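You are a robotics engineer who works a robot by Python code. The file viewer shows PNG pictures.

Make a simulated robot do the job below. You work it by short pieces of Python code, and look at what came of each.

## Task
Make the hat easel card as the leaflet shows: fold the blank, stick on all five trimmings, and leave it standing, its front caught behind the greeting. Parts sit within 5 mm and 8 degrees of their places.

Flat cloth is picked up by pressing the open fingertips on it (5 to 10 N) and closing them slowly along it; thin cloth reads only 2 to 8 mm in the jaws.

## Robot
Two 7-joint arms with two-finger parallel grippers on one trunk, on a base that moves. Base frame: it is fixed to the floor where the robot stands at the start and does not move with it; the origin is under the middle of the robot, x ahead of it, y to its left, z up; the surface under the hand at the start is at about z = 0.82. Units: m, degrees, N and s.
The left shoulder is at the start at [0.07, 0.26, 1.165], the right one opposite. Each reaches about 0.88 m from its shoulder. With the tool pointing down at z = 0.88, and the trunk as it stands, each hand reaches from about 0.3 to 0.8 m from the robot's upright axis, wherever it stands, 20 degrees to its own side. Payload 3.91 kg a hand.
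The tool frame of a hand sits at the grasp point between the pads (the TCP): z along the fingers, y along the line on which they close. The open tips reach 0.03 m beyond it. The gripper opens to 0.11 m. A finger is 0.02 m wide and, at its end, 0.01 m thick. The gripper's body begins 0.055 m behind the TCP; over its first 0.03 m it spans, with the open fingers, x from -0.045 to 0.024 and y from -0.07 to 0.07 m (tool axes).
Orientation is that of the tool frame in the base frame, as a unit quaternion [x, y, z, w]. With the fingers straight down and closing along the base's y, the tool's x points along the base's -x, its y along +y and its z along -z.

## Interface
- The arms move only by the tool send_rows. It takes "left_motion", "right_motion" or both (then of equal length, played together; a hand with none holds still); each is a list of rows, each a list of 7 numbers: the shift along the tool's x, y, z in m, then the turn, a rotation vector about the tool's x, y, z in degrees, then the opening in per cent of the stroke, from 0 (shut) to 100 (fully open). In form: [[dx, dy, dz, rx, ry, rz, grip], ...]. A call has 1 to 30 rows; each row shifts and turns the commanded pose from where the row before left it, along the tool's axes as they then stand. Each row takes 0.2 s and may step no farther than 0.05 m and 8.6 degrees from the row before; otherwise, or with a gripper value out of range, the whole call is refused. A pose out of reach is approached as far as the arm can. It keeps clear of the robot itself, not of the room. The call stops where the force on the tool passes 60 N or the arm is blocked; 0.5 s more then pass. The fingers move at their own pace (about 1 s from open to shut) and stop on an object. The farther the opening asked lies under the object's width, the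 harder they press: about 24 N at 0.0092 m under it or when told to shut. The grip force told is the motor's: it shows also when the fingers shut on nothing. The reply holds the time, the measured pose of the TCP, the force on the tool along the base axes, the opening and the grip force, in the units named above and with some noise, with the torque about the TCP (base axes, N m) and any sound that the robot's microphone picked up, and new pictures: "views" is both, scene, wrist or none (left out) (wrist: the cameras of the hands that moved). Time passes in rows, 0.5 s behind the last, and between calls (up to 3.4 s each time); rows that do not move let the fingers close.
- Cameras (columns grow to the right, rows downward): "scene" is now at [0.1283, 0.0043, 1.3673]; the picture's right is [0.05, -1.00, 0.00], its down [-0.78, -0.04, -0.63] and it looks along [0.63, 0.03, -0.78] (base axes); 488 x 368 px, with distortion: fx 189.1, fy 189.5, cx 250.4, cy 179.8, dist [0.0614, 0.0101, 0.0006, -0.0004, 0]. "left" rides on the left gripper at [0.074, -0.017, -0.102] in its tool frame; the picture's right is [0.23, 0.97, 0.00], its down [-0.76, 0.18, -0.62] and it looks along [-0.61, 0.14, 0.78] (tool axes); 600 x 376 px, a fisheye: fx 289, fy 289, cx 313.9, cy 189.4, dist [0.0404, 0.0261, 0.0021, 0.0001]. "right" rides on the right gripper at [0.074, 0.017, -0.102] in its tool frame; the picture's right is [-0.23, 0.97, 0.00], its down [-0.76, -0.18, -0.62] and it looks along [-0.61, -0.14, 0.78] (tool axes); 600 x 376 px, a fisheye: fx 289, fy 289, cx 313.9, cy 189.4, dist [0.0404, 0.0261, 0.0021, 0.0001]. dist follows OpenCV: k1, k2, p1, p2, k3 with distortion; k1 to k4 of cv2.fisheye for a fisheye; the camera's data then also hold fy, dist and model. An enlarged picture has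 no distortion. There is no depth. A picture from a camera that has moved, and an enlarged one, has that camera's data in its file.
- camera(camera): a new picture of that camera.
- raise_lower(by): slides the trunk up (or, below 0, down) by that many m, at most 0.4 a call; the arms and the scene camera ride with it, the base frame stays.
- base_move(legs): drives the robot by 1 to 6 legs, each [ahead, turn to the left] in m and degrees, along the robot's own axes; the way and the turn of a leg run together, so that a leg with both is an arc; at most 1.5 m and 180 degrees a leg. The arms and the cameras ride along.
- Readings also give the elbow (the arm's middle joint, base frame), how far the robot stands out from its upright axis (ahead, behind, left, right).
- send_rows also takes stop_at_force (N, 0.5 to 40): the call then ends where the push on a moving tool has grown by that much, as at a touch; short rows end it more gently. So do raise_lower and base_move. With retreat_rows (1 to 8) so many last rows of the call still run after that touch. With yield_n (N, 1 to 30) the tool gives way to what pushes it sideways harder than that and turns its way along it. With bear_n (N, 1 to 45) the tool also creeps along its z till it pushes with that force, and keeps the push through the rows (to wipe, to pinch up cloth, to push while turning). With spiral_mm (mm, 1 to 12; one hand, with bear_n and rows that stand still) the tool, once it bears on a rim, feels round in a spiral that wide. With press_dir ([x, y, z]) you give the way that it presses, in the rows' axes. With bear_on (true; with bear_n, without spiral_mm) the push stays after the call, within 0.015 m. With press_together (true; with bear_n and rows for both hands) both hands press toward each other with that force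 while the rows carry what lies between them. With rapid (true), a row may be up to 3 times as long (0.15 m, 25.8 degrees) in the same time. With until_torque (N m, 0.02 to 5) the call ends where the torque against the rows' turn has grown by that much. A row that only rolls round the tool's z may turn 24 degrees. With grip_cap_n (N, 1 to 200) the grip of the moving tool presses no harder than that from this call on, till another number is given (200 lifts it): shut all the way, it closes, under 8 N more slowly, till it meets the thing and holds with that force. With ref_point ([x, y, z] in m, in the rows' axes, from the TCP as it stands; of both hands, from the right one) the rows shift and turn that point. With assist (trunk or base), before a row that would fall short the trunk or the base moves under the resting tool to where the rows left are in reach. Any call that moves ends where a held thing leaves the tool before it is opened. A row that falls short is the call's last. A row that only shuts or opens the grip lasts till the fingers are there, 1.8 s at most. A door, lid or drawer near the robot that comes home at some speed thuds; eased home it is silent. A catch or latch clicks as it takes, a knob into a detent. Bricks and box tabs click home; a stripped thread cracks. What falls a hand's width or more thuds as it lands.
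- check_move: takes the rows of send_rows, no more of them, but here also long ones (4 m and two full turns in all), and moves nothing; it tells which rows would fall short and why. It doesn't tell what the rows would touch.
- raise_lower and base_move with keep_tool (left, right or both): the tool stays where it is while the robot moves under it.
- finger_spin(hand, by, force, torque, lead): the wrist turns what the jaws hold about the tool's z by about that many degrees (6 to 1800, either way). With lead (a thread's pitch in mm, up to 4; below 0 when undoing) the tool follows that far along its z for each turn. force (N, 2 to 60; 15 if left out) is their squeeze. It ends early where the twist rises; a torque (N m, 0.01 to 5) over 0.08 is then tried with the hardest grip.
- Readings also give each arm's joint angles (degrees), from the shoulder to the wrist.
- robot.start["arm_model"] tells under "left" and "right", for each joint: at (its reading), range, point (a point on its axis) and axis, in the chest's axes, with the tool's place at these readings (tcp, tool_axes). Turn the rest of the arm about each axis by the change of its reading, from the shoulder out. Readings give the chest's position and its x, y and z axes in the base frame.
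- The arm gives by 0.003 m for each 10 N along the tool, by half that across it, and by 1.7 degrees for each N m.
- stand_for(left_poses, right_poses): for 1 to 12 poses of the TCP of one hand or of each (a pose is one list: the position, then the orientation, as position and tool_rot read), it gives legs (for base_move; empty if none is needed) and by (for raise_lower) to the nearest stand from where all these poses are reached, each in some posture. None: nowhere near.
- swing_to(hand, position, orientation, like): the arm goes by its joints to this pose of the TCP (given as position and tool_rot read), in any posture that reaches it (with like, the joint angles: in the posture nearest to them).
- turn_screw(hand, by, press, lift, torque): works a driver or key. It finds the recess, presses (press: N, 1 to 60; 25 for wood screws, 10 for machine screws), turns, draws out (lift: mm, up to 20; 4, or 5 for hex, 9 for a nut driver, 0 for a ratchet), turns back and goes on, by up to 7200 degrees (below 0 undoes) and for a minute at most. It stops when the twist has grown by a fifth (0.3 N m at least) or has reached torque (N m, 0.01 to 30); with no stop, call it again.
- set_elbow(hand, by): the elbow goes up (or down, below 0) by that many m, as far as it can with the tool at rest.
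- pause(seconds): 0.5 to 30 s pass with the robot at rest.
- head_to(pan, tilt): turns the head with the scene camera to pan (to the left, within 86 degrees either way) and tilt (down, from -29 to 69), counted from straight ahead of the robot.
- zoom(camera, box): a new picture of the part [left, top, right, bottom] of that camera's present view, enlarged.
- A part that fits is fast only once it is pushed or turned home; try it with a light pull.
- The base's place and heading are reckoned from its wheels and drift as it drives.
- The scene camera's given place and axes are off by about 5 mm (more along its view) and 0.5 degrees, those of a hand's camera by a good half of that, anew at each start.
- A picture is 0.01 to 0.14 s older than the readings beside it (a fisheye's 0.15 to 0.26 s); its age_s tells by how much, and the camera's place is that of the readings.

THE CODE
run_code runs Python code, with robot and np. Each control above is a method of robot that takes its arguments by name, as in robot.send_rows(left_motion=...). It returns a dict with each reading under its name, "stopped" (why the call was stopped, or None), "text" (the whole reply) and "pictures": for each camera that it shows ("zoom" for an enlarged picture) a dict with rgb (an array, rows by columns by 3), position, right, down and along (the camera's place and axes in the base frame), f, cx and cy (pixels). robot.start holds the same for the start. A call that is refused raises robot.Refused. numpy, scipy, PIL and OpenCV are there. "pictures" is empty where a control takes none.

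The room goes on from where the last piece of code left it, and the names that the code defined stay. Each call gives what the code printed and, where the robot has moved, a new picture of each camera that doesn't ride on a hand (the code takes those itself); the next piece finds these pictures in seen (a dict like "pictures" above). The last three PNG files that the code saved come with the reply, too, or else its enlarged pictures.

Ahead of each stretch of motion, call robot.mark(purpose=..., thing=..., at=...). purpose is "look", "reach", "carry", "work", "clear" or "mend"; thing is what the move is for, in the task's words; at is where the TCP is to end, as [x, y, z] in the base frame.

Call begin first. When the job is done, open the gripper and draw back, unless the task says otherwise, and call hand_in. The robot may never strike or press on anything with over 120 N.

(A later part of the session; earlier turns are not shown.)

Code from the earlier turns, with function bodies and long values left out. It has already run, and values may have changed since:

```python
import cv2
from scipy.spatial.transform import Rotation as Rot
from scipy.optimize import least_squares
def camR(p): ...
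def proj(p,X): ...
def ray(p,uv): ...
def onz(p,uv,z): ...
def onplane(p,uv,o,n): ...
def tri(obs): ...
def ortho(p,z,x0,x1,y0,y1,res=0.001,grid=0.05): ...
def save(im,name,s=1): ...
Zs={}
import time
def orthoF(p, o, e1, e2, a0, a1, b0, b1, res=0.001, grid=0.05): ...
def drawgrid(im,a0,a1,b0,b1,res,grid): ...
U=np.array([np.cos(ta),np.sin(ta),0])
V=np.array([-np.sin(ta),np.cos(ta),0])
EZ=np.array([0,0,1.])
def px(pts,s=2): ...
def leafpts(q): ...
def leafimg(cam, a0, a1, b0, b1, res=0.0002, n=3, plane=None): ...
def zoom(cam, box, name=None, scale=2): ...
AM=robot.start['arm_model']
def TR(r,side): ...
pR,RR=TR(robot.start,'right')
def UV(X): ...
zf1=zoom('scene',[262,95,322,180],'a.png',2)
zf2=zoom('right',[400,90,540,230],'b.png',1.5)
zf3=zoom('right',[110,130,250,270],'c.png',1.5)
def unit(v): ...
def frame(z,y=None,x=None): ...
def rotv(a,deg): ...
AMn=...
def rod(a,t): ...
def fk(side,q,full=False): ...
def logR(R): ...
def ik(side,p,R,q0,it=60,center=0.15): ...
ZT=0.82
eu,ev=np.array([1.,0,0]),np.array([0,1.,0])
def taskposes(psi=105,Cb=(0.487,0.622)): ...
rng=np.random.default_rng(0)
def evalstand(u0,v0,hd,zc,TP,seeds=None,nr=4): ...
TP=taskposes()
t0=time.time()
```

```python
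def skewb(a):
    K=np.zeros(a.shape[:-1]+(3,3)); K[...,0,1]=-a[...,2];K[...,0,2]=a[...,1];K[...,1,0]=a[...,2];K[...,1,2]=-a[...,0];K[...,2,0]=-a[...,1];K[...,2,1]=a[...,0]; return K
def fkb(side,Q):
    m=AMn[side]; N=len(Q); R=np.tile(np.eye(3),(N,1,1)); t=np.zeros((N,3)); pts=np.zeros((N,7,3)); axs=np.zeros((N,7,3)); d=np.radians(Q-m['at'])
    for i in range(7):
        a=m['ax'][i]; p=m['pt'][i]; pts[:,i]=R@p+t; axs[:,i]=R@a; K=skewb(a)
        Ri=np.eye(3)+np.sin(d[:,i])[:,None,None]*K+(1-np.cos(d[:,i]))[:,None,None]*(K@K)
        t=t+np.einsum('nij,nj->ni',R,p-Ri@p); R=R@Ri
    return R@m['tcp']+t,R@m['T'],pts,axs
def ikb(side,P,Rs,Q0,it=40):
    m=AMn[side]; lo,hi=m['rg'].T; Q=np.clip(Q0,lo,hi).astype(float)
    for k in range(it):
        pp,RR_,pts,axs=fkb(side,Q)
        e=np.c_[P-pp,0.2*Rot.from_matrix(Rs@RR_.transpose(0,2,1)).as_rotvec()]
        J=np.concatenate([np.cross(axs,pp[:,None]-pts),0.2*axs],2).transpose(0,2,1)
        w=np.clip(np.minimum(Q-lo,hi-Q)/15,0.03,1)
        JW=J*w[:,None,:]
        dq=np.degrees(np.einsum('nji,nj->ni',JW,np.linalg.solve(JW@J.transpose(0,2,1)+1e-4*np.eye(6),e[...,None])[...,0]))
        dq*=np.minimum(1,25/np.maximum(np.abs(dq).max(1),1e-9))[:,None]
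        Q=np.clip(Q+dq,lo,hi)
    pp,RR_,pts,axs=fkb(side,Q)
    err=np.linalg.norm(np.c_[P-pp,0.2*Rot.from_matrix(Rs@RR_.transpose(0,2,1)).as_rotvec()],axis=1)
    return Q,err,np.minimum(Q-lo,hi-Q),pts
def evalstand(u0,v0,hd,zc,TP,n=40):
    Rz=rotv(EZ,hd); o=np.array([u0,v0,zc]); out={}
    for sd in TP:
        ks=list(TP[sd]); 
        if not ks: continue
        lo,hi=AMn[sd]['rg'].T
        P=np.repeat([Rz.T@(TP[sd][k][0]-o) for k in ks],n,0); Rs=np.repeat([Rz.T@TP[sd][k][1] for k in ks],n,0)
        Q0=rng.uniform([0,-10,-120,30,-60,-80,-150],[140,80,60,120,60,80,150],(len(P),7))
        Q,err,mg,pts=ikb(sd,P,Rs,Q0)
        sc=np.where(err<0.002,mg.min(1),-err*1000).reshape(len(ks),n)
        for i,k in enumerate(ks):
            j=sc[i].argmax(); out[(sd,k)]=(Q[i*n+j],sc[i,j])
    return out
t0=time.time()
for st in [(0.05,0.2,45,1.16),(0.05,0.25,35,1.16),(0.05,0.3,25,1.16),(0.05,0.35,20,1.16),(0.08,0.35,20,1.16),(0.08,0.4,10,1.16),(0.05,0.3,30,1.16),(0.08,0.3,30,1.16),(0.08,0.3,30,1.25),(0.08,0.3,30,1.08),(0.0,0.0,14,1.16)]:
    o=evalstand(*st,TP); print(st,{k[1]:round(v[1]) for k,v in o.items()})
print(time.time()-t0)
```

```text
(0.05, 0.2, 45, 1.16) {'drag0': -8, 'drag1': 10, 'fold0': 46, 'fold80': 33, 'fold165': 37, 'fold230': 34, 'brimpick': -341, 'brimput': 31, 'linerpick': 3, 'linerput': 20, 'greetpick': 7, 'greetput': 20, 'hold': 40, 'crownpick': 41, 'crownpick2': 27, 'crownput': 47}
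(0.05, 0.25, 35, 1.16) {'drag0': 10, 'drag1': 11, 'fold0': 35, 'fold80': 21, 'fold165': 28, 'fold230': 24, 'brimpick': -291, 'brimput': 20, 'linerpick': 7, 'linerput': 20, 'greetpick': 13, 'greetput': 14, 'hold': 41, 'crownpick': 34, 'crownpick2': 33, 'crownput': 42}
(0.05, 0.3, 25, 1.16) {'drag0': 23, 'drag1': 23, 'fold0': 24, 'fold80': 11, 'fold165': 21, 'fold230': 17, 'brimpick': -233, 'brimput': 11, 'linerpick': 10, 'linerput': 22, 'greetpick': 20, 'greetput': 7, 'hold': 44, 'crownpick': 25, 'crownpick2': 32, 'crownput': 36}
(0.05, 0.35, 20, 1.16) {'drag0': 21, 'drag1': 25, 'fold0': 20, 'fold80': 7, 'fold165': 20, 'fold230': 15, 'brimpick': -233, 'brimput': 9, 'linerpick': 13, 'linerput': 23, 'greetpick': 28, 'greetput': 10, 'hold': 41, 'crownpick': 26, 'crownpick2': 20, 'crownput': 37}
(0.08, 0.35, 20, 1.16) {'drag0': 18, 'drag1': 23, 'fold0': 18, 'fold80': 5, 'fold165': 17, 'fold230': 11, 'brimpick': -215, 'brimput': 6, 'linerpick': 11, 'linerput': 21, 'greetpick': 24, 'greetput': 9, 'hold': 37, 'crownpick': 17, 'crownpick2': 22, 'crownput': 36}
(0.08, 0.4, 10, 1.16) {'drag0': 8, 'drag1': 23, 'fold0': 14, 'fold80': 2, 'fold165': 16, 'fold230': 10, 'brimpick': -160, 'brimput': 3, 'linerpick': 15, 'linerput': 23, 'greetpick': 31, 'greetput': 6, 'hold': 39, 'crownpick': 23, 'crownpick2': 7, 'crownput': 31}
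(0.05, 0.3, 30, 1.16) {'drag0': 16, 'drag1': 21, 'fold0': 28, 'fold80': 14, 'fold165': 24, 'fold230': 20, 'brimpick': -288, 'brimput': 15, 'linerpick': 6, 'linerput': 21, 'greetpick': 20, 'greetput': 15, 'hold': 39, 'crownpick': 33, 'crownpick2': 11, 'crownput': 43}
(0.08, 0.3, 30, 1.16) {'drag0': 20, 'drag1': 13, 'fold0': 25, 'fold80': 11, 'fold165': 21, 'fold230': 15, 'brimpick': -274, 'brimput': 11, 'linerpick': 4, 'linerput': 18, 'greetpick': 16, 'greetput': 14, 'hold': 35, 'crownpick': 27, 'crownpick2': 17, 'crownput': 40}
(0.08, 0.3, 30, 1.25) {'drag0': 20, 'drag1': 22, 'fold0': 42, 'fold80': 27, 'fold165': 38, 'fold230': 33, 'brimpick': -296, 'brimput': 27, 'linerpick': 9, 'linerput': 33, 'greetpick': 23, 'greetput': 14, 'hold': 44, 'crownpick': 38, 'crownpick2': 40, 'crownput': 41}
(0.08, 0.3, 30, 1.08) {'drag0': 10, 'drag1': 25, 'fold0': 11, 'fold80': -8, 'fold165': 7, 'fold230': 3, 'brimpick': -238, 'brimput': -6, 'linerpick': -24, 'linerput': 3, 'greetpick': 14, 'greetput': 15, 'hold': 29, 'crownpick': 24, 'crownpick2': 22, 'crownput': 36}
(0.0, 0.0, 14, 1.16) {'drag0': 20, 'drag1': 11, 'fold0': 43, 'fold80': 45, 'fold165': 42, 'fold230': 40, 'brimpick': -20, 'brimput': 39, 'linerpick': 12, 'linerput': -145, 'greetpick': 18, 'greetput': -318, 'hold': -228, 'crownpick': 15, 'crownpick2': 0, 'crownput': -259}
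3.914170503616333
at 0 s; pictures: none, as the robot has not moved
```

```python
CAL={c:np.zeros(6) for c in ('scene','left','right')}
STAND=0; STO={0:np.zeros(3)}   # planar odometry correction of each stand
def Wfix(st,sto=None):
    s=(sto or STO)[st]; return rod(EZ,s[2]),np.array([s[0],s[1],0])
MOUNT={'left':(np.array([0.074,-0.017,-0.102]),None),'right':(np.array([0.074,0.017,-0.102]),None)}
def cam(c):
    p=robot.camera(camera=c)['pictures'][c]; p['cam']=c; p['baseR']=camR(p).T; p['st']=STAND; return p
def zm(c,box,base=None):
    base=base or cam(c)
    z=robot.zoom(camera=c,box=[int(round(b)) for b in box])['pictures']['zoom']; z['cam']=c; z['baseR']=base['baseR']; z['st']=STAND; return z
def fix(p,cal=None,sto=None):
    d=(cal or CAL)[p['cam']]; B=p['baseR']; Rw,tw=Wfix(p['st'],sto)
    dR=Rw@B@Rot.from_rotvec(d[3:]).as_matrix()@B.T; q=dict(p); M=camR(p)@dR.T
    q['position']=Rw@(p['position']+B@d[:3])+tw; q['right'],q['down'],q['along']=M; return q
def zat(c,X,half,base=None):
    # zoom on point X, half = half size in m
    base=base or cam(c); f=fix(base); uv=proj(f,X); d=np.linalg.norm(np.asarray(X)-f['position'])
    r=unit(np.asarray(X)-f['position']); e1=unit(np.cross(r,f['down'])); e2=np.cross(r,e1)
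    pp=proj(f,np.array([X+s*half*e for s in (1,-1) for e in (e1,e2)]))
    H,W=base['rgb'].shape[:2]
    box=[max(0,pp[:,0].min()),max(0,pp[:,1].min()),min(W,pp[:,0].max()),min(H,pp[:,1].max())]
    return zm(c,box,base)
def W(u,v,z): return U*u+V*v+EZ*z
B0={c:cam(c) for c in CAL}
hexc=W(0.548,0.436,0.82)
H0={c:zat(c,hexc,0.15,B0[c]) for c in CAL}
ims=[orthoF(fix(H0[c]),[0,0,.82],U,V,0.42,0.70,0.29,0.62,res=0.0007,grid=0.05) for c in CAL]
save(np.hstack(ims),'a.png')
zl=zat('left',W(0.47,0.87,0.83),0.07); save(zl['rgb'],'b.png',1.5)
zs=zat('scene',W(0.49,0.87,0.83),0.07); save(zs['rgb'],'c.png',2)
```

```text
at 0 s; pictures: a.png, b.png, c.png
```

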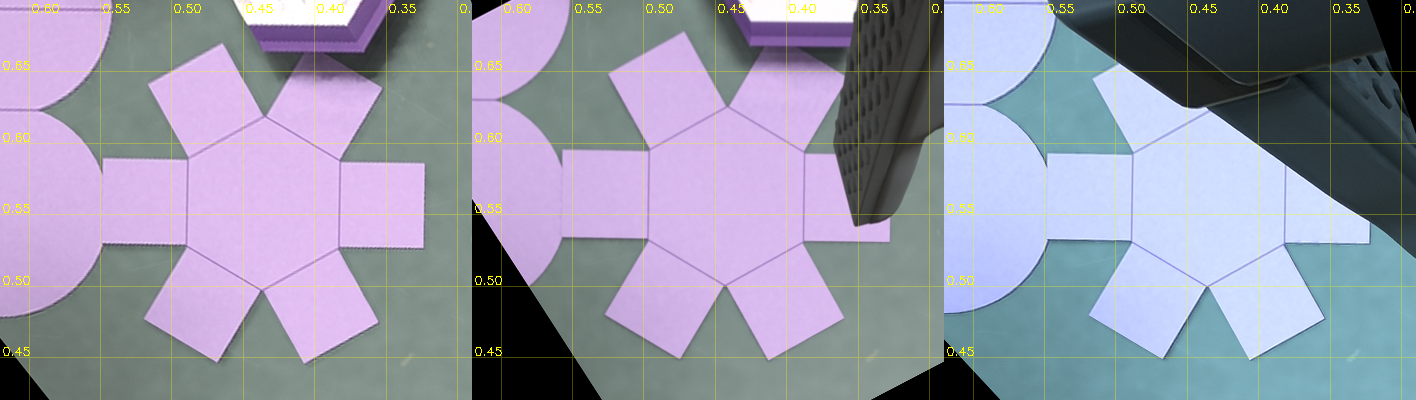

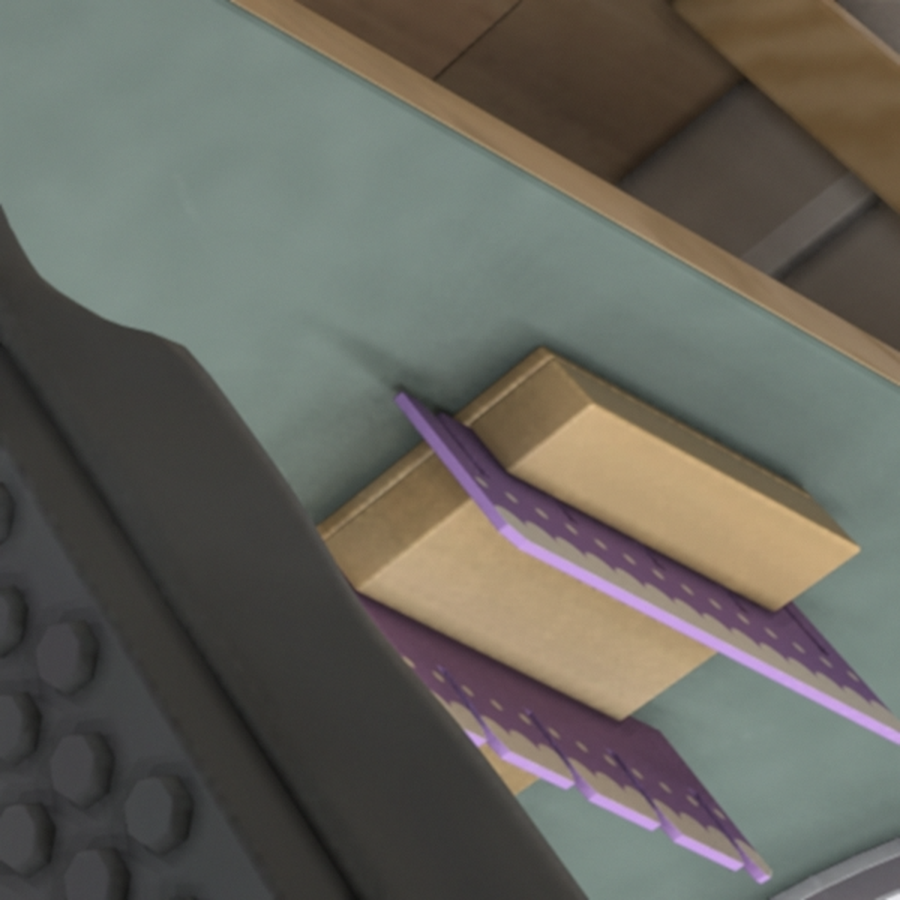

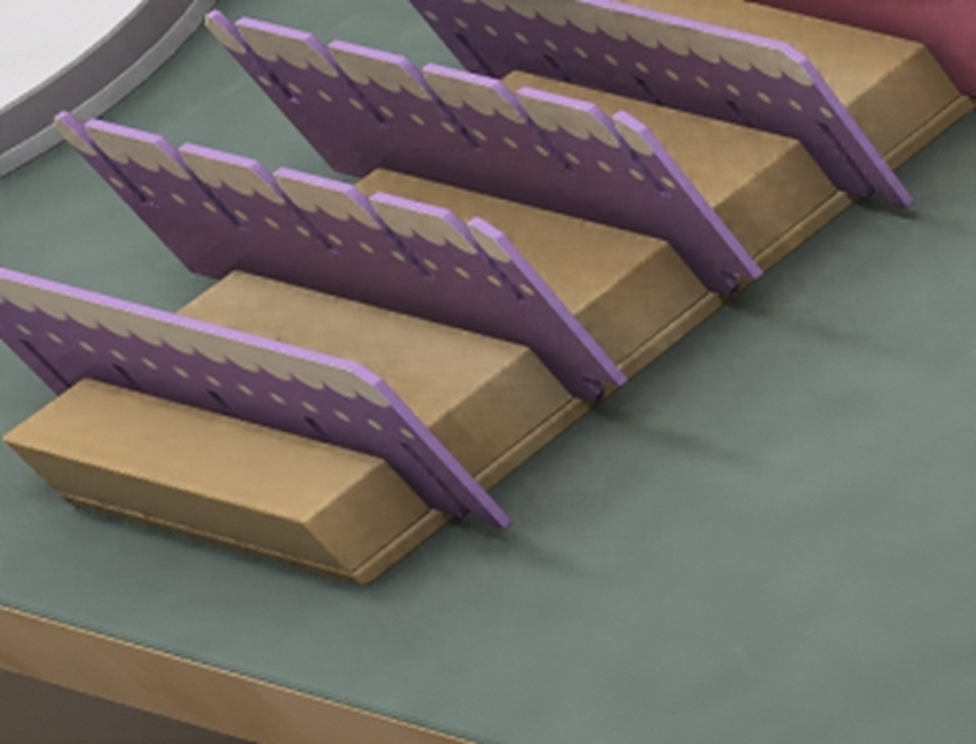

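```python
OBS=[]  # (picture, feature, pixel, sigma_m)
def chroma(im): im=im.astype(np.float32); return (im[...,0]+im[...,2])/2-im[...,1]
def refine_corner(p,u,v,z=0.82,win=0.004,ch=chroma,res=0.0002):
    f=fix(p); h=0.012
    im=orthoF(f,[0,0,z],U,V,u-h,u+h,v-h,v+h,res=res,grid=0)
    g=cv2.GaussianBlur(ch(im),(0,0),1.5)
    c=np.array([[[h/res,h/res]]],np.float32); w=int(win/res)
    c=cv2.cornerSubPix(g,c,(w,w),(3,3),(3,50,0.01))[0,0]
    X=W(u+h-c[1]*res,v+h-c[0]*res,z)
    return proj(f,X),X
man={'scene':{'h1':(144,319),'h2':(217,362),'h3':(304,364),'h4':(378,322),'h5':(423,248),'h6':(425,163),'h7':(382,89),'h9':(222,43),'h10':(148,86),'h11':(103,158)},
     'left':{'h1':(605,315),'h2':(680,359),'h3':(768,360),'h4':(844,317),'h5':(890,242),'h9':(684,32),'h10':(609,74),'h11':(563,150)},
     'right':{'h1':(1089,316),'h2':(1163,359),'h3':(1250,360),'h4':(1325,319),'h5':(1370,244),'h10':(1093,78),'h11':(1047,153)}}
wd=ims[0].shape[1]
for i,c in enumerate(['scene','left','right']):
    for k,(cx_,cy_) in man[c].items():
        u_=0.70-cy_*0.0007; v_=0.62-(cx_-i*wd)*0.0007
        uv,X=refine_corner(H0[c],u_,v_,win=0.003); OBS.append((H0[c],k,uv,0.0004))
        print(c,k,((UV(X)[:2]-[u_,v_])*1000).round(1),end='; ')
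def tag(z,c): z['cam']=c; z['baseR']=B0[c]['baseR']; z['st']=0; return z
for k in Zs: tag(Zs[k],'right' if k[0]=='R' else ('left' if k=='blankL' else 'scene'))
tag(zf1,'scene');tag(zf2,'right');tag(zf3,'right')
def addpairs(name,pa,sa,pb,sb,pairs,sig=0.0005):
    for i,(a,b) in enumerate(pairs):
        OBS.append((pa,name+str(i),px(a,sa),sig)); OBS.append((pb,name+str(i),px(b,sb),sig))
addpairs('g',Zs['Rgreet'],1.5,Zs['greet'],2,[([179,357],[645,644]),([684,373],[298,553]),([722,584],[305,429]),([243,570],[640,512])])
addpairs('l',Zs['Rliner'],1,Zs['liner'],2,[([315,121],[414,593]),([391,146],[320,540]),([401,390],[356,260]),([185,378],[650,341]),([154,457],[712,253])])
addpairs('b',Zs['Rbrim'],1.5,Zs['brim'],2,[([462,392],[732,506]),([500,423],[681,450]),([607,317],[487,563]),([631,350],[461,512])])
addpairs('k',Zs['blankL'],2,Zs['blank'],2,[([459,772],[507,352]),([633,844],[385,324]),([143,890],[739,259])])
addpairs('r',zl,1.5,zs,2,[([593,403],[305,523]),([860,548],[3,439])])
zL1=zm('left',[130,90,270,230]); zL2=zm('left',[380,130,520,270]); zL3=zm('scene',[25,50,160,140])
save(zL1['rgb'],'a.png',1.5); save(zL2['rgb'],'b.png',1.5); save(zL3['rgb'],'c.png',2)
```

```text
scene h1 [0.4 0.4]; scene h2 [-0.2 -0.3]; scene h3 [ 0.3 -0.1]; scene h4 [-0.3 -0.4]; scene h5 [-0.2 -0.3]; scene h6 [-0.1  0.5]; scene h7 [ 0.8 -0.1]; scene h9 [-0.2 -0.4]; scene h10 [1.7 0.4]; scene h11 [0.3 0.5]; left h1 [0.5 0.7]; left h2 [-0.   0.4]; left h3 [-0.3  0.1]; left h4 [-0.6 -0.1]; left h5 [0.1 0.6]; left h9 [0.8 0.2]; left h10 [0.5 1. ]; left h11 [0.7 0.7]; right h1 [1.1 0.7]; right h2 [-0.3  0.1]; right h3 [-0.4  0.3]; right h4 [ 0.2 -0.3]; right h5 [ 0.1 -0.3]; right h10 [0.3 1.1]; right h11 [-0. -0.];
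at 0 s; pictures: a.png, b.png, c.png
```

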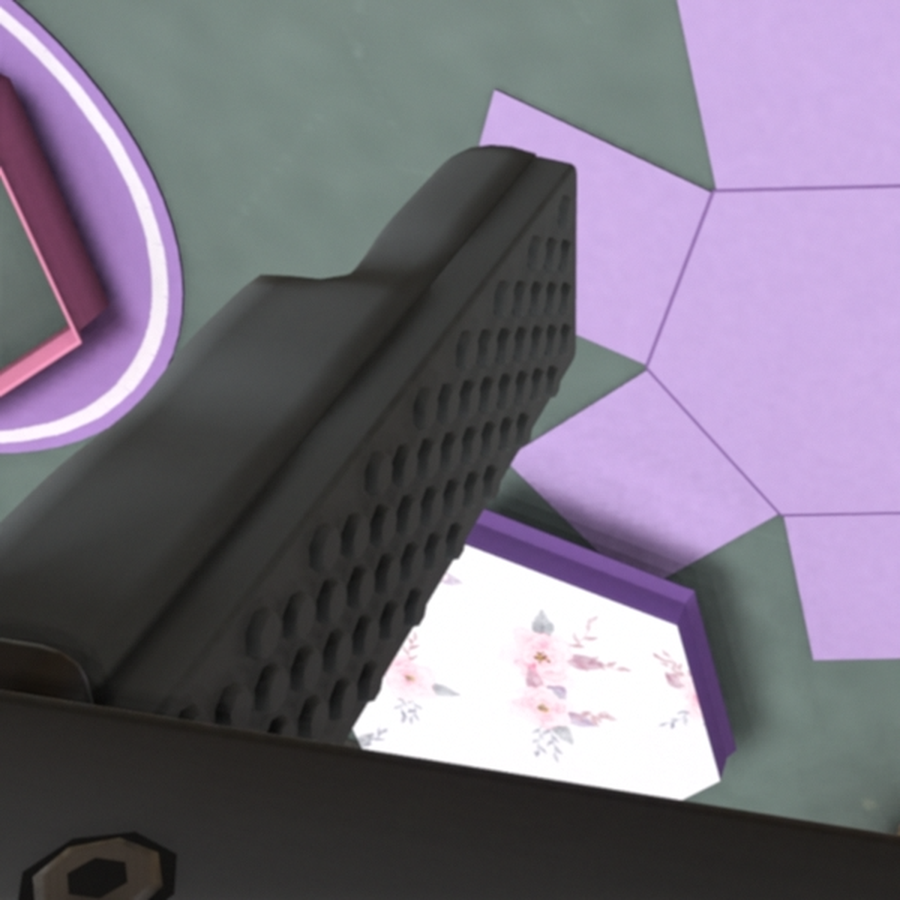

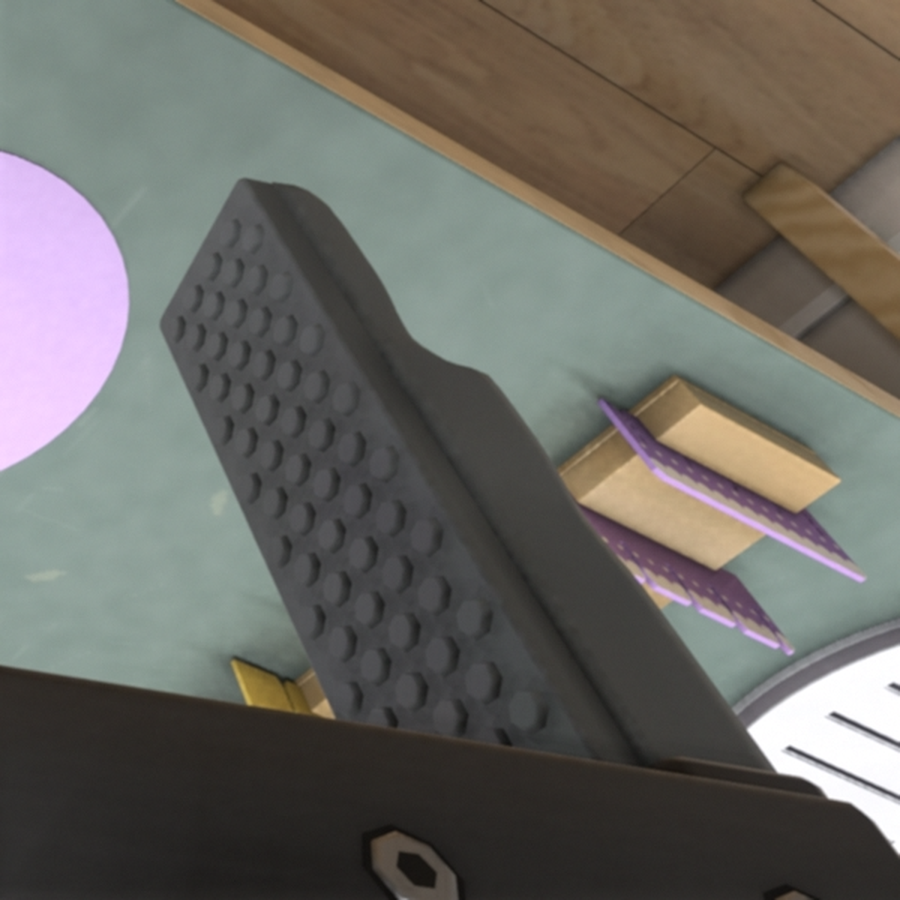

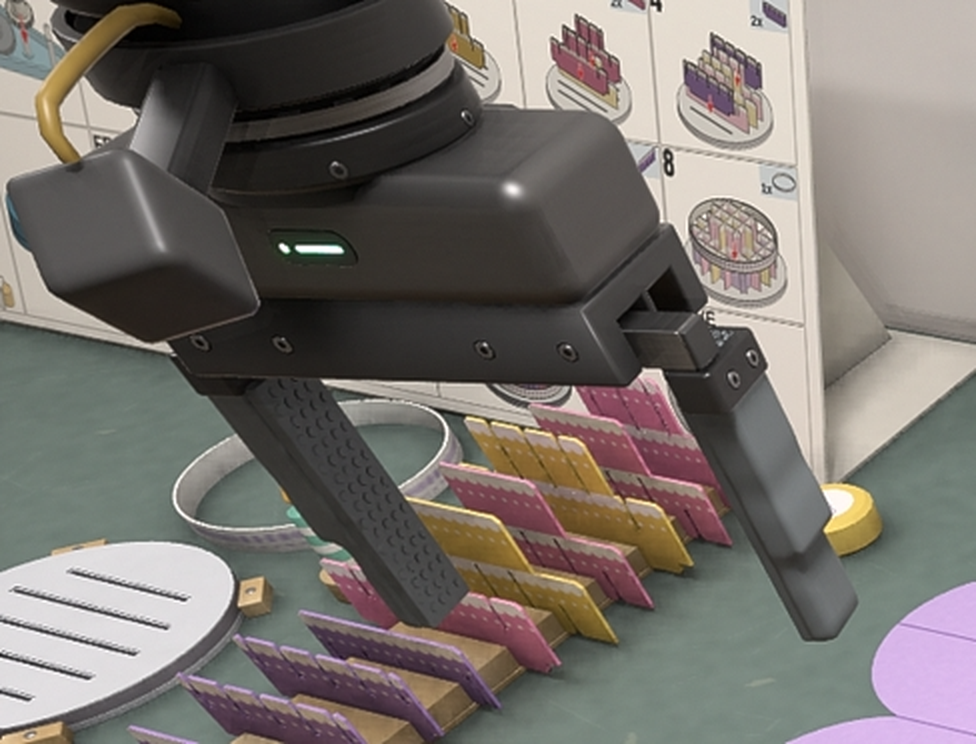

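```python
rs=[]
for i in range(4):
    r=robot.pause(seconds=0.5); cl=cam('left'); cr=cam('right'); cs=cam('scene')
    print(r['t'],r['left_position'],r['left_tool_rot'],cl['position'],cl['along'],'|',r['right_position'],cr['position'],'|',cs['position'],r['chest position'],r['robot x, y, heading'],r['left_force'])
print(r['text'])
```

```text
0.5 [0.4956, 0.3362, 1.1231] [-0.001, 1.0, 0.0, 0.0] [0.4226 0.3199 1.2268] [ 0.607   0.142  -0.7819] | [0.3749, -0.0954, 1.1355] [ 0.3009 -0.0762  1.2385] | [0.1283 0.0043 1.3673] [-0.0003, -0.001, 1.1636] [0.0016, 0.0011, 0.2] [0.5, -0.2, -0.3]
1.0 [0.4956, 0.3362, 1.123] [-0.001, 1.0, 0.0, 0.0] [0.4226 0.32   1.2268] [ 0.6069  0.142  -0.782 ] | [0.3749, -0.0954, 1.1355] [ 0.301  -0.0762  1.2385] | [0.1283 0.0043 1.3673] [-0.0003, -0.001, 1.1636] [0.0016, 0.0011, 0.2] [-0.2, 0.4, -1.2]
1.5 [0.4956, 0.3362, 1.123] [-0.001, 1.0, 0.0, 0.0] [0.4226 0.32   1.2268] [ 0.6068  0.142  -0.782 ] | [0.3749, -0.0955, 1.1355] [ 0.301  -0.0762  1.2385] | [0.1283 0.0043 1.3673] [-0.0003, -0.001, 1.1636] [0.0016, 0.0011, 0.2] [0.1, -0.1, 0.5]
2.0 [0.4956, 0.3363, 1.123] [-0.001, 1.0, 0.0, 0.0] [0.4226 0.32   1.2268] [ 0.6068  0.142  -0.782 ] | [0.3749, -0.0955, 1.1355] [ 0.301  -0.0762  1.2385] | [0.1283 0.0043 1.3673] [-0.0003, -0.001, 1.1636] [0.0016, 0.0011, 0.2] [-0.2, 0.9, -0.9]
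t: 2.0
left_position: [0.4956, 0.3363, 1.123]
left_tool_rot: [-0.001, 1.0, 0.0, 0.0]
left_force: [-0.2, 0.9, -0.9]
left_mean force: [-0.12, 0.26, -0.11]
left_torque: [0.02, -0.02, 0.01]
left_finger_gap: 0.1099
left_gripper_force: 0.0
left_joint angles: [137.1, 38.8, -121.9, 102.2, -83.6, 34.3, 145.0]
left_elbow: [0.2939, 0.4775, 1.3837]
right_position: [0.3749, -0.0955, 1.1355]
right_tool_rot: [0.0, 1.0, -0.001, 0.0]
right_force: [0.0, -0.2, -1.4]
right_mean force: [0.13, 0.0, -0.17]
right_torque: [0.01, 0.02, 0.07]
right_finger_gap: 0.11
right_gripper_force: 0.0
right_joint angles: [126.5, 17.0, -84.3, 121.9, -83.6, 38.0, -161.1]
right_elbow: [0.3655, -0.3435, 1.3905]
trunk travel left (down, up): [-0.675, 0.265]
robot x, y, heading: [0.0016, 0.0011, 0.2]
stands out: [0.548, 0.284, 0.558, 0.406]
chest position: [-0.0003, -0.001, 1.1636]
chest axes: [[1.0, 0.0, -0.0002], [0.0, 1.0, -0.0001], [0.0002, 0.0001, 1.0]]
head pan, tilt: [3.1, 51.1]
at 2 s; pictures: scene
```

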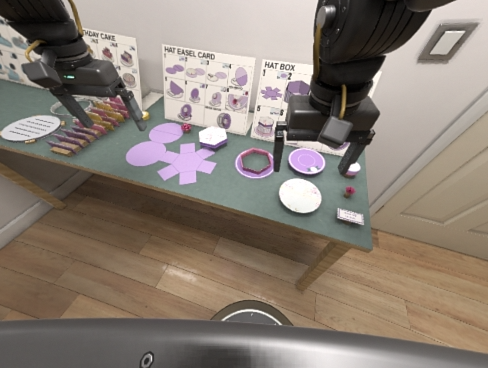

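```python
TOBS=[]  # (picture, side, reading, kind, sx, sy, pixel, sigma)
R0=r
def addt(p,side,rd,kind,sx,sy,uv,s,sig=0.0005): TOBS.append((p,side,dict(p=np.array(rd[side+'_position']),R=Rot.from_quat(rd[side+'_tool_rot']).as_matrix(),gap=rd[side+'_finger_gap'],st=p['st']),kind,sx,sy,px(uv,s),sig))
addt(zf3,'right',R0,'pad',1,-1,[695,168],1.5); addt(zf3,'right',R0,'pad',-1,-1,[771,313],1.5)
addt(zf2,'right',R0,'pad',1,1,[89,215],1.5); addt(zf2,'right',R0,'pad',-1,1,[89,378],1.5)
addt(Zs['crown'],'right',R0,'pad',1,-1,[187,518],2); addt(Zs['crown'],'right',R0,'pad',-1,-1,[131,358],2)
addt(zL1,'left',R0,'pad',1,-1,[576,165],1.5); addt(zL2,'left',R0,'pad',1,1,[242,178],1.5); addt(zL2,'left',R0,'pad',-1,1,[159,323],1.5)
addt(zL3,'left',R0,'pad',1,1,[435,628],2,0.001); addt(zL3,'left',R0,'pad',-1,1,[469,589],2,0.001)
addt(zf2,'right',R0,'so',1,1,[486,785],1.5,0.0003); addt(zf3,'right',R0,'so',1,-1,[215,860],1.5,0.0003); addt(zf3,'right',R0,'si',1,-1,[600,803],1.5,0.0003); addt(zf2,'right',R0,'si',1,1,[10,856],1.5,0.0005)
addt(zf1,'right',R0,'so',1,1,[505,357],2); addt(zf1,'right',R0,'si',1,1,[631,362],2)
addt(zL1,'left',R0,'so',1,-1,[98,882],1.5,0.0003); addt(zL2,'left',R0,'si',1,1,[413,871],1.5,0.0003)
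addt(B0['left'],'left',R0,'si',1,-1,[466,501],2,0.0004); addt(B0['left'],'left',R0,'so',1,1,[1016,563],2,0.0004)
for k,sy,uv in [('so',1,[198,342]),('si',1,[282,344]),('si',-1,[484,350]),('so',-1,[567,352])]: addt(zL3,'left',R0,k,1,sy,uv,2)
GEO=np.array([0.0098,0.0,0.032,0.022,-0.062,0.022,0.04])  # pad half width, pad dy, tip z, screw x, screw z, y inner, y outer
TOFF={'left':np.zeros(6),'right':np.zeros(6)}
PTS={}; ZTAB=[0.82]; FLAT=lambda k: k[0] in 'hk' and k not in ('h11',); ZKNOWN=[]
def toolpt(kind,sx,sy,gap,G):
    if kind=='pad': return np.array([sx*G[0],sy*(gap/2+G[1]),G[2]])
    return np.array([G[3],sy*(G[5] if kind=='si' else G[6]),G[4]])
def solve(verbose=True):
    global GEO
    names=sorted({o[1] for o in OBS}); sts=sorted(STO)[1:]
    for k in names:
        if k not in PTS:
            ob=[(fix(o[0]),o[2]) for o in OBS if o[1]==k]
            PTS[k]=tri(ob)[0] if len(ob)>1 and not FLAT(k) else onz(*ob[0],ZTAB[0])
    x0=np.r_[CAL['scene'],CAL['left'],CAL['right'],TOFF['left'],TOFF['right'],GEO,ZTAB[0],np.concatenate([STO[s] for s in sts]) if sts else [],np.concatenate([PTS[k] for k in names])]
    def unpack(x):
        cal={'scene':x[0:6],'left':x[6:12],'right':x[12:18]}; toff={'left':x[18:24],'right':x[24:30]}; G=x[30:37]; zt=x[37]
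        sto={0:np.zeros(3)}; sto.update({s:x[38+3*i:41+3*i] for i,s in enumerate(sts)}); n=38+3*len(sts)
        return cal,toff,G,zt,sto,{k:x[n+3*i:n+3*i+3] for i,k in enumerate(names)}
    rays0=[camR(o[0])@ray(o[0],o[2]) for o in OBS]; trays=[camR(o[0])@ray(o[0],o[6]) for o in TOBS]
    def f(x,raw=False):
        cal,toff,G,zt,sto,P=unpack(x); res=[]; cache={}; rw=[]
        def one(p,d,X):
            if id(p) not in cache:
                q=fix(p,cal,sto); cache[id(p)]=(q['position'],np.array([q['right'],q['down'],q['along']]))
            o,M=cache[id(p)]; c=M@(X-o); return (c-d*np.dot(c,d))
        for o,d in zip(OBS,rays0):
            e=one(o[0],d,P[o[1]]); res.append(e/o[3]); rw.append(e)
        for o,d in zip(TOBS,trays):
            t=o[2]; Rw,tw=Wfix(t['st'],sto); tf=toff[o[1]]
            X=Rw@(t['p']+tf[:3]+t['R']@Rot.from_rotvec(tf[3:]).as_matrix()@toolpt(o[3],o[4],o[5],t['gap'],G))+tw
            e=one(o[0],d,X); res.append(e/o[7]); rw.append(e)
        if raw: return np.array(rw)
        res.append(cal['scene']/[.004,.004,.007,.007,.007,.007])
        for c in ('left','right'): res.append(cal[c]/[.002,.002,.004,.004,.004,.004]); res.append(toff[c]/[.0012,.0012,.0012,.003,.003,.003])
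        res.append((G[:3]-[0.0098,0,0.031])/[0.0005,0.0005,0.002]); res.append([(zt-0.82)/0.005]+[(zt-z_)/s_ for z_,s_ in ZKNOWN])
        res.append([(P[k][2]-zt-0.0007)/0.0002 for k in names if FLAT(k)])
        for s in sts: res.append(sto[s]/[0.03,0.03,0.05])
        for grp in ('g','l','b'):
            zs_=np.array([P[k][2] for k in names if k[0]==grp]); res.append((zs_-zs_.mean())/0.0002)
        return np.concatenate(res)
    s=least_squares(f,x0,loss='soft_l1',x_scale=0.001,max_nfev=30)
    cal,toff,G,zt,sto,P=unpack(s.x); CAL.update(cal); TOFF.update(toff); GEO=G; ZTAB[0]=zt; STO.update(sto); PTS.update(P)
    rw=np.linalg.norm(f(s.x,True),axis=1)*1000
    if verbose:
        sd=np.sqrt(np.diag(np.linalg.pinv(s.jac.T@s.jac)))
        for c in CAL: print(c,(CAL[c][:3]*1000).round(1),np.degrees(CAL[c][3:]).round(2))
        for c in TOFF: print('toff',c,(TOFF[c][:3]*1000).round(1),np.degrees(TOFF[c][3:]).round(2))
        print('geo',GEO,'table',round(zt,4),'+-',sd[37].round(4),'sto',{s_:(STO[s_]*[1000,1000,57.3]).round(2) for s_ in sts})
        lab=[o[1]+':'+o[0]['cam'] for o in OBS]+[o[3]+':'+o[0]['cam'] for o in TOBS]
        print('rms',np.sqrt((rw**2).mean()).round(2),'worst',[(lab[i],i,rw[i].round(1)) for i in np.argsort(-rw)[:6]])
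solve()
for k in PTS: print(k,UV(PTS[k]),end='; ')
```

```text
scene [ 1.8 -1.3 -5.5] [ 0.19  0.06 -0.11]
left [-3.1 -1.6  5.1] [ 0.03 -0.07  0.01]
right [-1.3  1.6 -0.8] [-0.05  0.07  0.01]
toff left [ 0.   0.6 -0.4] [0.02 0.01 0.03]
toff right [-0.1  0.9  0.3] [-0.02 -0.01  0.03]
geo [ 0.0097  0.0008  0.0311  0.0231 -0.0628  0.0253  0.046 ] table 0.8163 +- 0.0024 sto {}
rms 0.27 worst [('r0:left', np.int64(57), np.float64(1.1)), ('h5:right', np.int64(22), np.float64(0.6)), ('pad:scene', np.int64(70), np.float64(0.5)), ('r0:scene', np.int64(58), np.float64(0.5)), ('k0:scene', np.int64(52), np.float64(0.5)), ('h10:right', np.int64(23), np.float64(0.5))]
b0 [ 0.6623 -0.0749  0.845 ]; b1 [ 0.6756 -0.0633  0.845 ]; b2 [ 0.6303 -0.0275  0.845 ]; b3 [ 0.6433 -0.0204  0.845 ]; g0 [ 0.4675 -0.2037  0.8509]; g1 [ 0.4679 -0.1375  0.8509]; g2 [ 0.4981 -0.1382  0.8509]; g3 [ 0.498  -0.2041  0.851 ]; h1 [0.4826 0.5248 0.817 ]; h10 [0.6504 0.5224 0.817 ]; h11 [0.5968 0.5535 0.8179]; h2 [0.4512 0.4721 0.817 ]; h3 [0.4504 0.4105 0.817 ]; h4 [0.48   0.3573 0.8169]; h5 [0.533  0.3257 0.8169]; h6 [0.5939 0.3255 0.817 ]; h7 [0.6476 0.3556 0.817 ]; h9 [0.6795 0.4691 0.817 ]; k0 [0.6319 0.6    0.8169]; k1 [0.6322 0.6503 0.8169]; k2 [0.7035 0.5484 0.8169]; l0 [ 0.4551 -0.0133  0.8456]; l1 [0.4615 0.0072 0.8456]; l2 [0.5357 0.0123 0.8456]; l3 [ 0.5332 -0.0524  0.8456]; l4 [ 0.5614 -0.0632  0.8456]; r0 [0.4486 0.8825 0.8295]; r1 [0.4505 0.9613 0.8284];
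at 2 s; pictures: none, as the robot has not moved
```

```python
from scipy.ndimage import map_coordinates, gaussian_filter1d
def sample(p,uv):
    im=p['rgb'].astype(np.float32); return np.stack([map_coordinates(im[...,c],[uv[...,1],uv[...,0]],order=1,mode='nearest') for c in range(3)],-1)
def edgepts(p,X,N,w=0.004,n=81,score=None,minq=3):
    # X points, N outward normals (3D). returns pixel of the strongest edge along N, and quality
    f=fix(p); t=np.linspace(-w,w,n); Pp=X[:,None]+t[None,:,None]*N[:,None]; uv=proj(f,Pp)
    H,Wd=p['rgb'].shape[:2]; ok=((uv[...,0]>1)&(uv[...,0]<Wd-2)&(uv[...,1]>1)&(uv[...,1]<H-2)).all(1)
    S=sample(p,uv); sg=max(1.0,0.0002/(t[1]-t[0]))
    if score is None: g=np.linalg.norm(gaussian_filter1d(S,sg,axis=1,order=1),axis=2)
    else: g=-gaussian_filter1d(score(S),sg,axis=1,order=1)
    j=g[:,2:-2].argmax(1)+2; i=np.arange(len(X)); a,b,c=g[i,j-1],g[i,j],g[i,j+1]
    dj=np.clip(0.5*(a-c)/np.minimum(a-2*b+c,-1e-9),-1,1); tt=t[j]+dj*(t[1]-t[0]); q=b*0.0002/(t[1]-t[0])
    ok&=q>minq
    return proj(f,X+tt[:,None]*N)[ok],ok,tt
def basis(n):
    n=unit(n); e1=unit(U-np.dot(U,n)*n) if abs(np.dot(U,n))<0.9 else unit(V-np.dot(V,n)*n); return e1,np.cross(n,e1)
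def fitcircle(pics,c,n,r,free='xyr',w=0.004,arc=None,score=None,it=3,na=120,minq=3,show=None):
    c=np.array(c,float); n=unit(n)
    for k in range(it):
        e1,e2=basis(n); an=np.linspace(0,2*np.pi,na,endpoint=False); N=np.cos(an)[:,None]*e1+np.sin(an)[:,None]*e2; E=[]
        for ip,p in enumerate(pics):
            m=np.ones(na,bool) if arc is None else arc(N,ip)
            uv,ok,tt=edgepts(p,c+r*N[m],N[m],w=w if k==0 else max(w/2,0.0015),score=score,minq=minq); E.append(uv)
        F=[fix(p) for p in pics]
        def un(x):
            d=dict(zip(free,x)); cc=c+d.get('x',0)*e1+d.get('y',0)*e2+d.get('z',0)*n; nn=unit(n+(d.get('a',0)*e1+d.get('b',0)*e2)/0.05); return cc,nn,r+d.get('r',0)
        def f(x):
            cc,nn,rr=un(x); return np.concatenate([np.linalg.norm(onplane(p,uv,cc,nn)-cc,axis=1)-rr for p,uv in zip(F,E) if len(uv)])
        s=least_squares(f,np.zeros(len(free)),loss='cauchy',f_scale=0.0003,x_scale=0.001); c,n,r=un(s.x)
    res=np.abs(s.fun)
    if show:
        out=[]
        for p,fp,uv in zip(pics,F,E):
            im=cv2.resize(p['rgb'],None,fx=1.5,fy=1.5,interpolation=cv2.INTER_CUBIC); e1,e2=basis(n)
            for q in proj(fp,c+r*(np.cos(an)[:,None]*e1+np.sin(an)[:,None]*e2)): cv2.circle(im,tuple(int(round(t_)) for t_ in (q+.5)*1.5-.5),1,(255,0,0),-1)
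            out.append(im)
        h=max(o.shape[0] for o in out); save(np.hstack([np.pad(o,((0,h-o.shape[0]),(0,0),(0,0))) for o in out]),show)
    return c,n,r,(len(res),int((res<0.0005).sum()),round(float(np.median(res)*1000),2))
ZT=ZTAB[0]
cl_,_,rl,q=fitcircle([Zs['liner'],Zs['Rliner']],W(0.518,-0.015,0.8456),EZ,0.069,'xyzr'); print('liner',UV(cl_),rl,q)
cb_,_,rb,q=fitcircle([Zs['brim'],Zs['Rbrim']],W(0.684,-0.015,0.845),EZ,0.069,'xyzr',w=0.002,score=chroma); print('brim',UV(cb_),rb,q)
c1,_,r1,q=fitcircle([Zs['blank'],Zs['blankL']],W(0.561,0.624,0.817),EZ,0.075,'xyr',score=chroma); print('base',UV(c1),r1,q)
c2,_,r2,q=fitcircle([Zs['blank'],Zs['blankL']],W(0.703,0.624,0.817),EZ,0.075,'xyr',score=chroma); print('flap',UV(c2),r2,q,np.linalg.norm(c2-c1))
zz=zat('scene',W(0.62,-0.1,0.845),0.16)
save(orthoF(fix(zz),[0,0,.8453],U,V,0.43,0.77,-0.24,0.08,res=0.0004,grid=0.02),'a.png')
save(orthoF(fix(Zs['leftarea']),[0,0,ZT],U,V,0.38,0.82,0.45,0.95,res=0.0005,grid=0.02),'b.png')
```

```text
liner [ 0.5197 -0.0161  0.8459] 0.06917389503357695 (240, 240, 0.06)
brim [ 0.6838 -0.0157  0.8479] 0.06689550771288806 (135, 79, 0.34)
base [0.56   0.6261 0.817 ] 0.07611695638032984 (181, 169, 0.19)
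flap [0.7039 0.6243 0.817 ] 0.07610979453040251 (110, 107, 0.2) 0.14390126763439615
at 2 s; pictures: a.png, b.png
```

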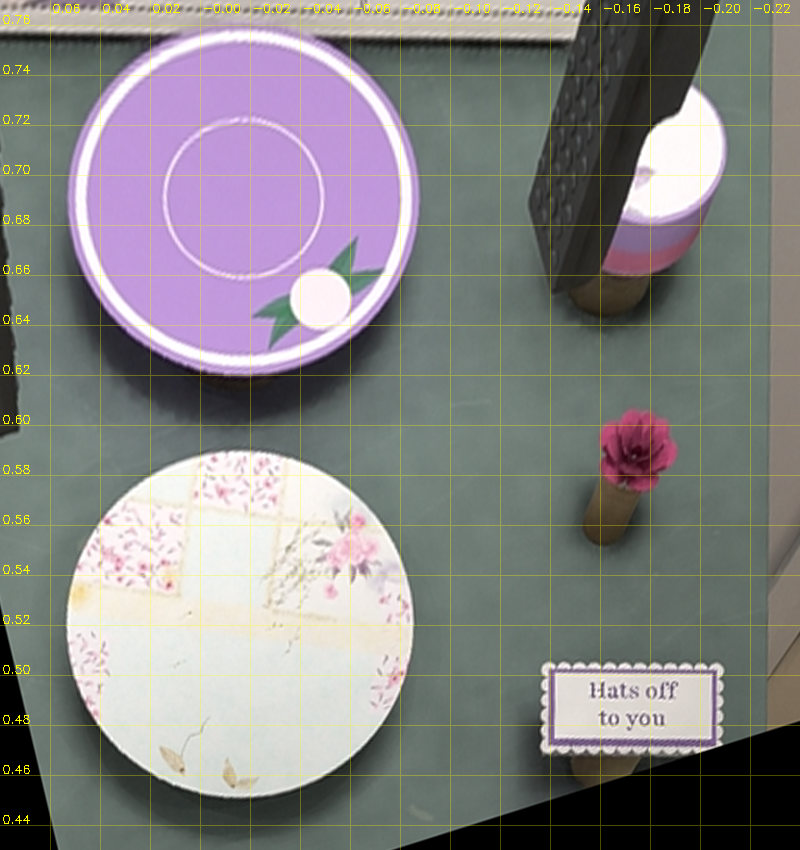

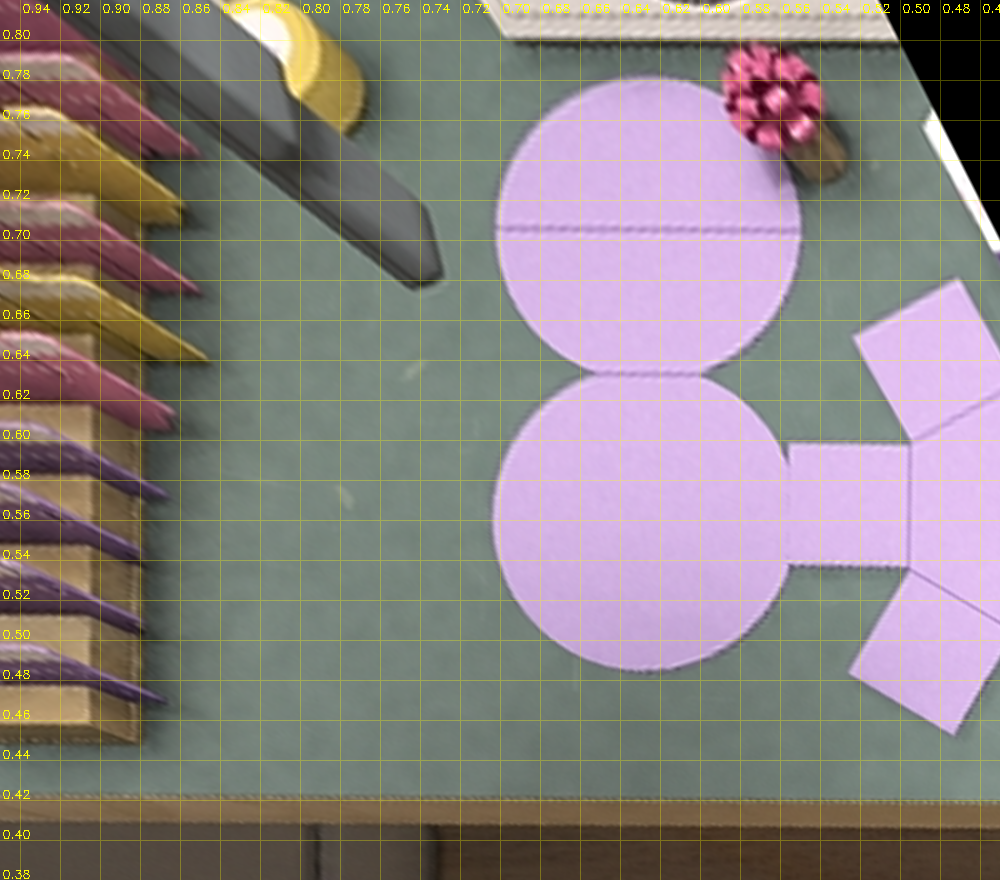

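```python
pR,RR=TR(R0,'right')
sil=[[89,215],[125,205],[160,198],[185,203],[230,245],[280,306],[320,309],[355,307],[410,370],[470,425],[520,465],[600,540],[670,607],[710,612],[833,738]]
for xx in (0.01,0.005):
    X=(onplane(fix(zf2),px(sil,1.5),pR+RR[:,0]*xx,RR[:,0])-pR)@RR; print(xx,[(round((a[1]-0.055)*1000,1),round(a[2]*1000,1)) for a in X])
X=(onplane(fix(zf1),px([[440,392],[440,300],[462,20],[460,290],[350,262],[338,365],[410,400]],2),pR+RR[:,0]*0.023,RR[:,0])-pR)@RR; print(X*1000)
from scipy.spatial.transform import Slerp, RotationSpline
from scipy.interpolate import CubicSpline, PchipInterpolator
CMD={s:TR(R0,s) for s in ('left','right')}; GR={'left':100.,'right':100.}; LAST=R0
def g2p(gap): return float(np.clip(gap/0.11*100,0,100))
def toB(p,R=None):
    Rw,tw=Wfix(STAND); return (Rw.T@(np.asarray(p)-tw)) if R is None else (Rw.T@(np.asarray(p)-tw),Rw.T@R)
def toW(p,R=None):
    Rw,tw=Wfix(STAND); return (Rw@np.asarray(p)+tw) if R is None else (Rw@np.asarray(p)+tw,Rw@R)
def pose(side): return toW(*TR(LAST,side))
def dense(way,n=200):
    # way: list of (p,R,grip); smooth curve through them
    P=np.array([w[0] for w in way]); Rs=Rot.from_matrix([w[1] for w in way]); G=np.array([w[2] for w in way],float)
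    d=np.maximum(np.maximum(np.linalg.norm(np.diff(P,axis=0),axis=1)/0.05,np.degrees((Rs[:-1].inv()*Rs[1:]).magnitude())/8.6),1e-3)
    t=np.r_[0,np.cumsum(d)]; tt=np.linspace(0,t[-1],n)
    Q=Rs.as_quat()
    for i in range(1,len(Q)):
        if Q[i]@Q[i-1]<0: Q[i]*=-1
    PP=PchipInterpolator(t,P)(tt) if len(way)>2 else P[0]+(P[1]-P[0])*(tt/t[-1])[:,None]
    RRs=Rot.from_quat(PchipInterpolator(t,Q)(tt)) if len(way)>2 else Slerp(t,Rs)(tt)
    return PP,RRs,np.interp(tt,t,G)
def timed(way,vmax=0.04,wmax=7.5,n=None,ease=True):
    PP,RRs,G=dense(way,400)
    d=np.maximum(np.linalg.norm(np.diff(PP,axis=0),axis=1)/vmax,np.degrees((RRs[:-1].inv()*RRs[1:]).magnitude())/wmax)+1e-7
    s=np.r_[0,np.cumsum(d)]
    def prof(n):
        v=np.ones(n)
        if ease and n>=4: v[0]=0.5; v[-1]=0.35; v[-2]=0.7
        return v
    if n is None:
        n=max(1,int(np.ceil(s[-1]-1e-3)))
        while prof(n).sum()<s[-1]-1e-3: n+=1
    v=prof(n); si=np.cumsum(v)/v.sum()*s[-1]; idx=np.interp(si,s,np.arange(len(s)))
    ii=np.arange(len(s)); Pn=np.stack([np.interp(idx,ii,PP[:,k]) for k in range(3)],1); Rn=Slerp(ii,RRs)(idx).as_matrix()
    return [(Pn[i],Rn[i],float(np.interp(idx[i],ii,G))) for i in range(n)]
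def rows_of(start,seq):
    p,R=start; out=[]
    for q,S,g in seq:
        out.append([*map(float,R.T@(q-p)),*map(float,np.degrees(Rot.from_matrix(R.T@S).as_rotvec())),float(np.clip(g,0,100))]); p,R=q,S
    return out
def cur(side): p,R=toW(*CMD[side]); return (p,R,GR[side])
def plan(side,way,**k): return timed([cur(side)]+list(way),**k)
def check(left=None,right=None):
    kw={s+'_motion':rows_of(cur(s)[:2],q) for s,q in (('left',left),('right',right)) if q is not None}
    r=robot.check_move(**kw); print(r['text']); return r
def status(r,sides=('left','right')):
    for s in sides:
        p,R=pose(s); c=cur(s)
        print(s,'uvz',UV(p),'err mm',((p-c[0])*1000).round(1),'deg',round(np.degrees(Rot.from_matrix(R@c[1].T).magnitude()),2),'F',r.get(s+'_mean force',r[s+'_force']),'T',r[s+'_torque'],'gap',r[s+'_finger_gap'],r[s+'_gripper_force'],'q',r[s+'_joint angles'])
    extra=[l for l in r['text'].split('\n') if not any(l.startswith(k) for k in ('t:','left_','right_','trunk','robot x','stands out','chest','head pan'))]
    print('t',r['t'],'stopped',r['stopped'],'chest z',r['chest position'][2],extra)
def run(left=None,right=None,quiet=False,**kw):
    global LAST
    seqs={s:list(q) for s,q in (('left',left),('right',right)) if q is not None}; n=max(len(q) for q in seqs.values())
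    for s in seqs: seqs[s]+= [seqs[s][-1]]*(n-len(seqs[s]))
    for i in range(0,n,30):
        a={s+'_motion':rows_of(cur(s)[:2],q[i:i+30]) for s,q in seqs.items()}
        r=robot.send_rows(**a,**kw); LAST=r
        for s,q in seqs.items():
            e=q[i:i+30][-1]; GR[s]=e[2]; CMD[s]=toB(e[0],e[1]) if not r['stopped'] else TR(r,s)
        if r['stopped']: break
    if not quiet: status(r,seqs.keys())
    return r
def mark(purpose,thing,at): robot.mark(purpose=purpose,thing=thing,at=[float(x) for x in toB(at)])
Rpick=frame(U,y=EZ); TIP=0.031
pre=W(0.4505-0.03-TIP,-0.016,0.8475)
Rmid=frame(U*np.sin(np.radians(50))-EZ*np.cos(np.radians(50)),y=V*0.6+EZ*0.8+U*0.3)
seq=plan('right',[(W(0.37,-0.012,0.97),Slerp([0,1],Rot.from_matrix([cur('right')[1],Rpick]))(0.55).as_matrix(),50),(pre,Rpick,g2p(0.016))]); print(len(seq))
check(right=seq)
```

```text
0.01 [(np.float64(1.5), np.float64(30.2)), (np.float64(5.3), np.float64(30.7)), (np.float64(8.8), np.float64(30.6)), (np.float64(10.5), np.float64(28.2)), (np.float64(10.9), np.float64(17.2)), (np.float64(10.4), np.float64(4.1)), (np.float64(13.0), np.float64(2.2)), (np.float64(15.5), np.float64(1.4)), (np.float64(14.9), np.float64(-9.8)), (np.float64(15.1), np.float64(-18.5)), (np.float64(15.6), np.float64(-24.3)), (np.float64(15.7), np.float64(-33.6)), (np.float64(15.7), np.float64(-40.7)), (np.float64(17.4), np.float64(-41.7)), (np.float64(16.9), np.float64(-52.6))]
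0.005 [(np.float64(4.6), np.float64(40.8)), (np.float64(8.7), np.float64(41.3)), (np.float64(12.4), np.float64(41.2)), (np.float64(14.3), np.float64(38.6)), (np.float64(14.7), np.float64(26.8)), (np.float64(14.2), np.float64(12.6)), (np.float64(16.9), np.float64(10.6)), (np.float64(19.7), np.float64(9.7)), (np.float64(19.0), np.float64(-2.3)), (np.float64(19.2), np.float64(-11.7)), (np.float64(19.8), np.float64(-17.9)), (np.float64(19.9), np.float64(-28.0)), (np.float64(19.9), np.float64(-35.7)), (np.float64(21.7), np.float64(-36.7)), (np.float64(21.2), np.float64(-48.5))]
[[  23.       56.203   -55.439 ]
 [  23.       58.8956  -73.8166]
 [  23.       62.6341 -119.9688]
 [  23.       56.038   -75.8266]
 [  23.       73.882   -80.3478]
 [  23.       73.757   -60.3132]
 [  23.       60.9614  -53.5249]]
19
right hand would fall short: row 5, 6, 7, 8, 9, 10, 11, 12, 13, 14, 15, 16, 17, 18, 19 (row 5: joint 4 at its end (1 is at the shoulder); short by 0.016 m and 7.0 degrees; another posture of the arm reaches the last pose; with assist the robot looks for a place from which the rows are in reach)
at 2 s; pictures: scene
```

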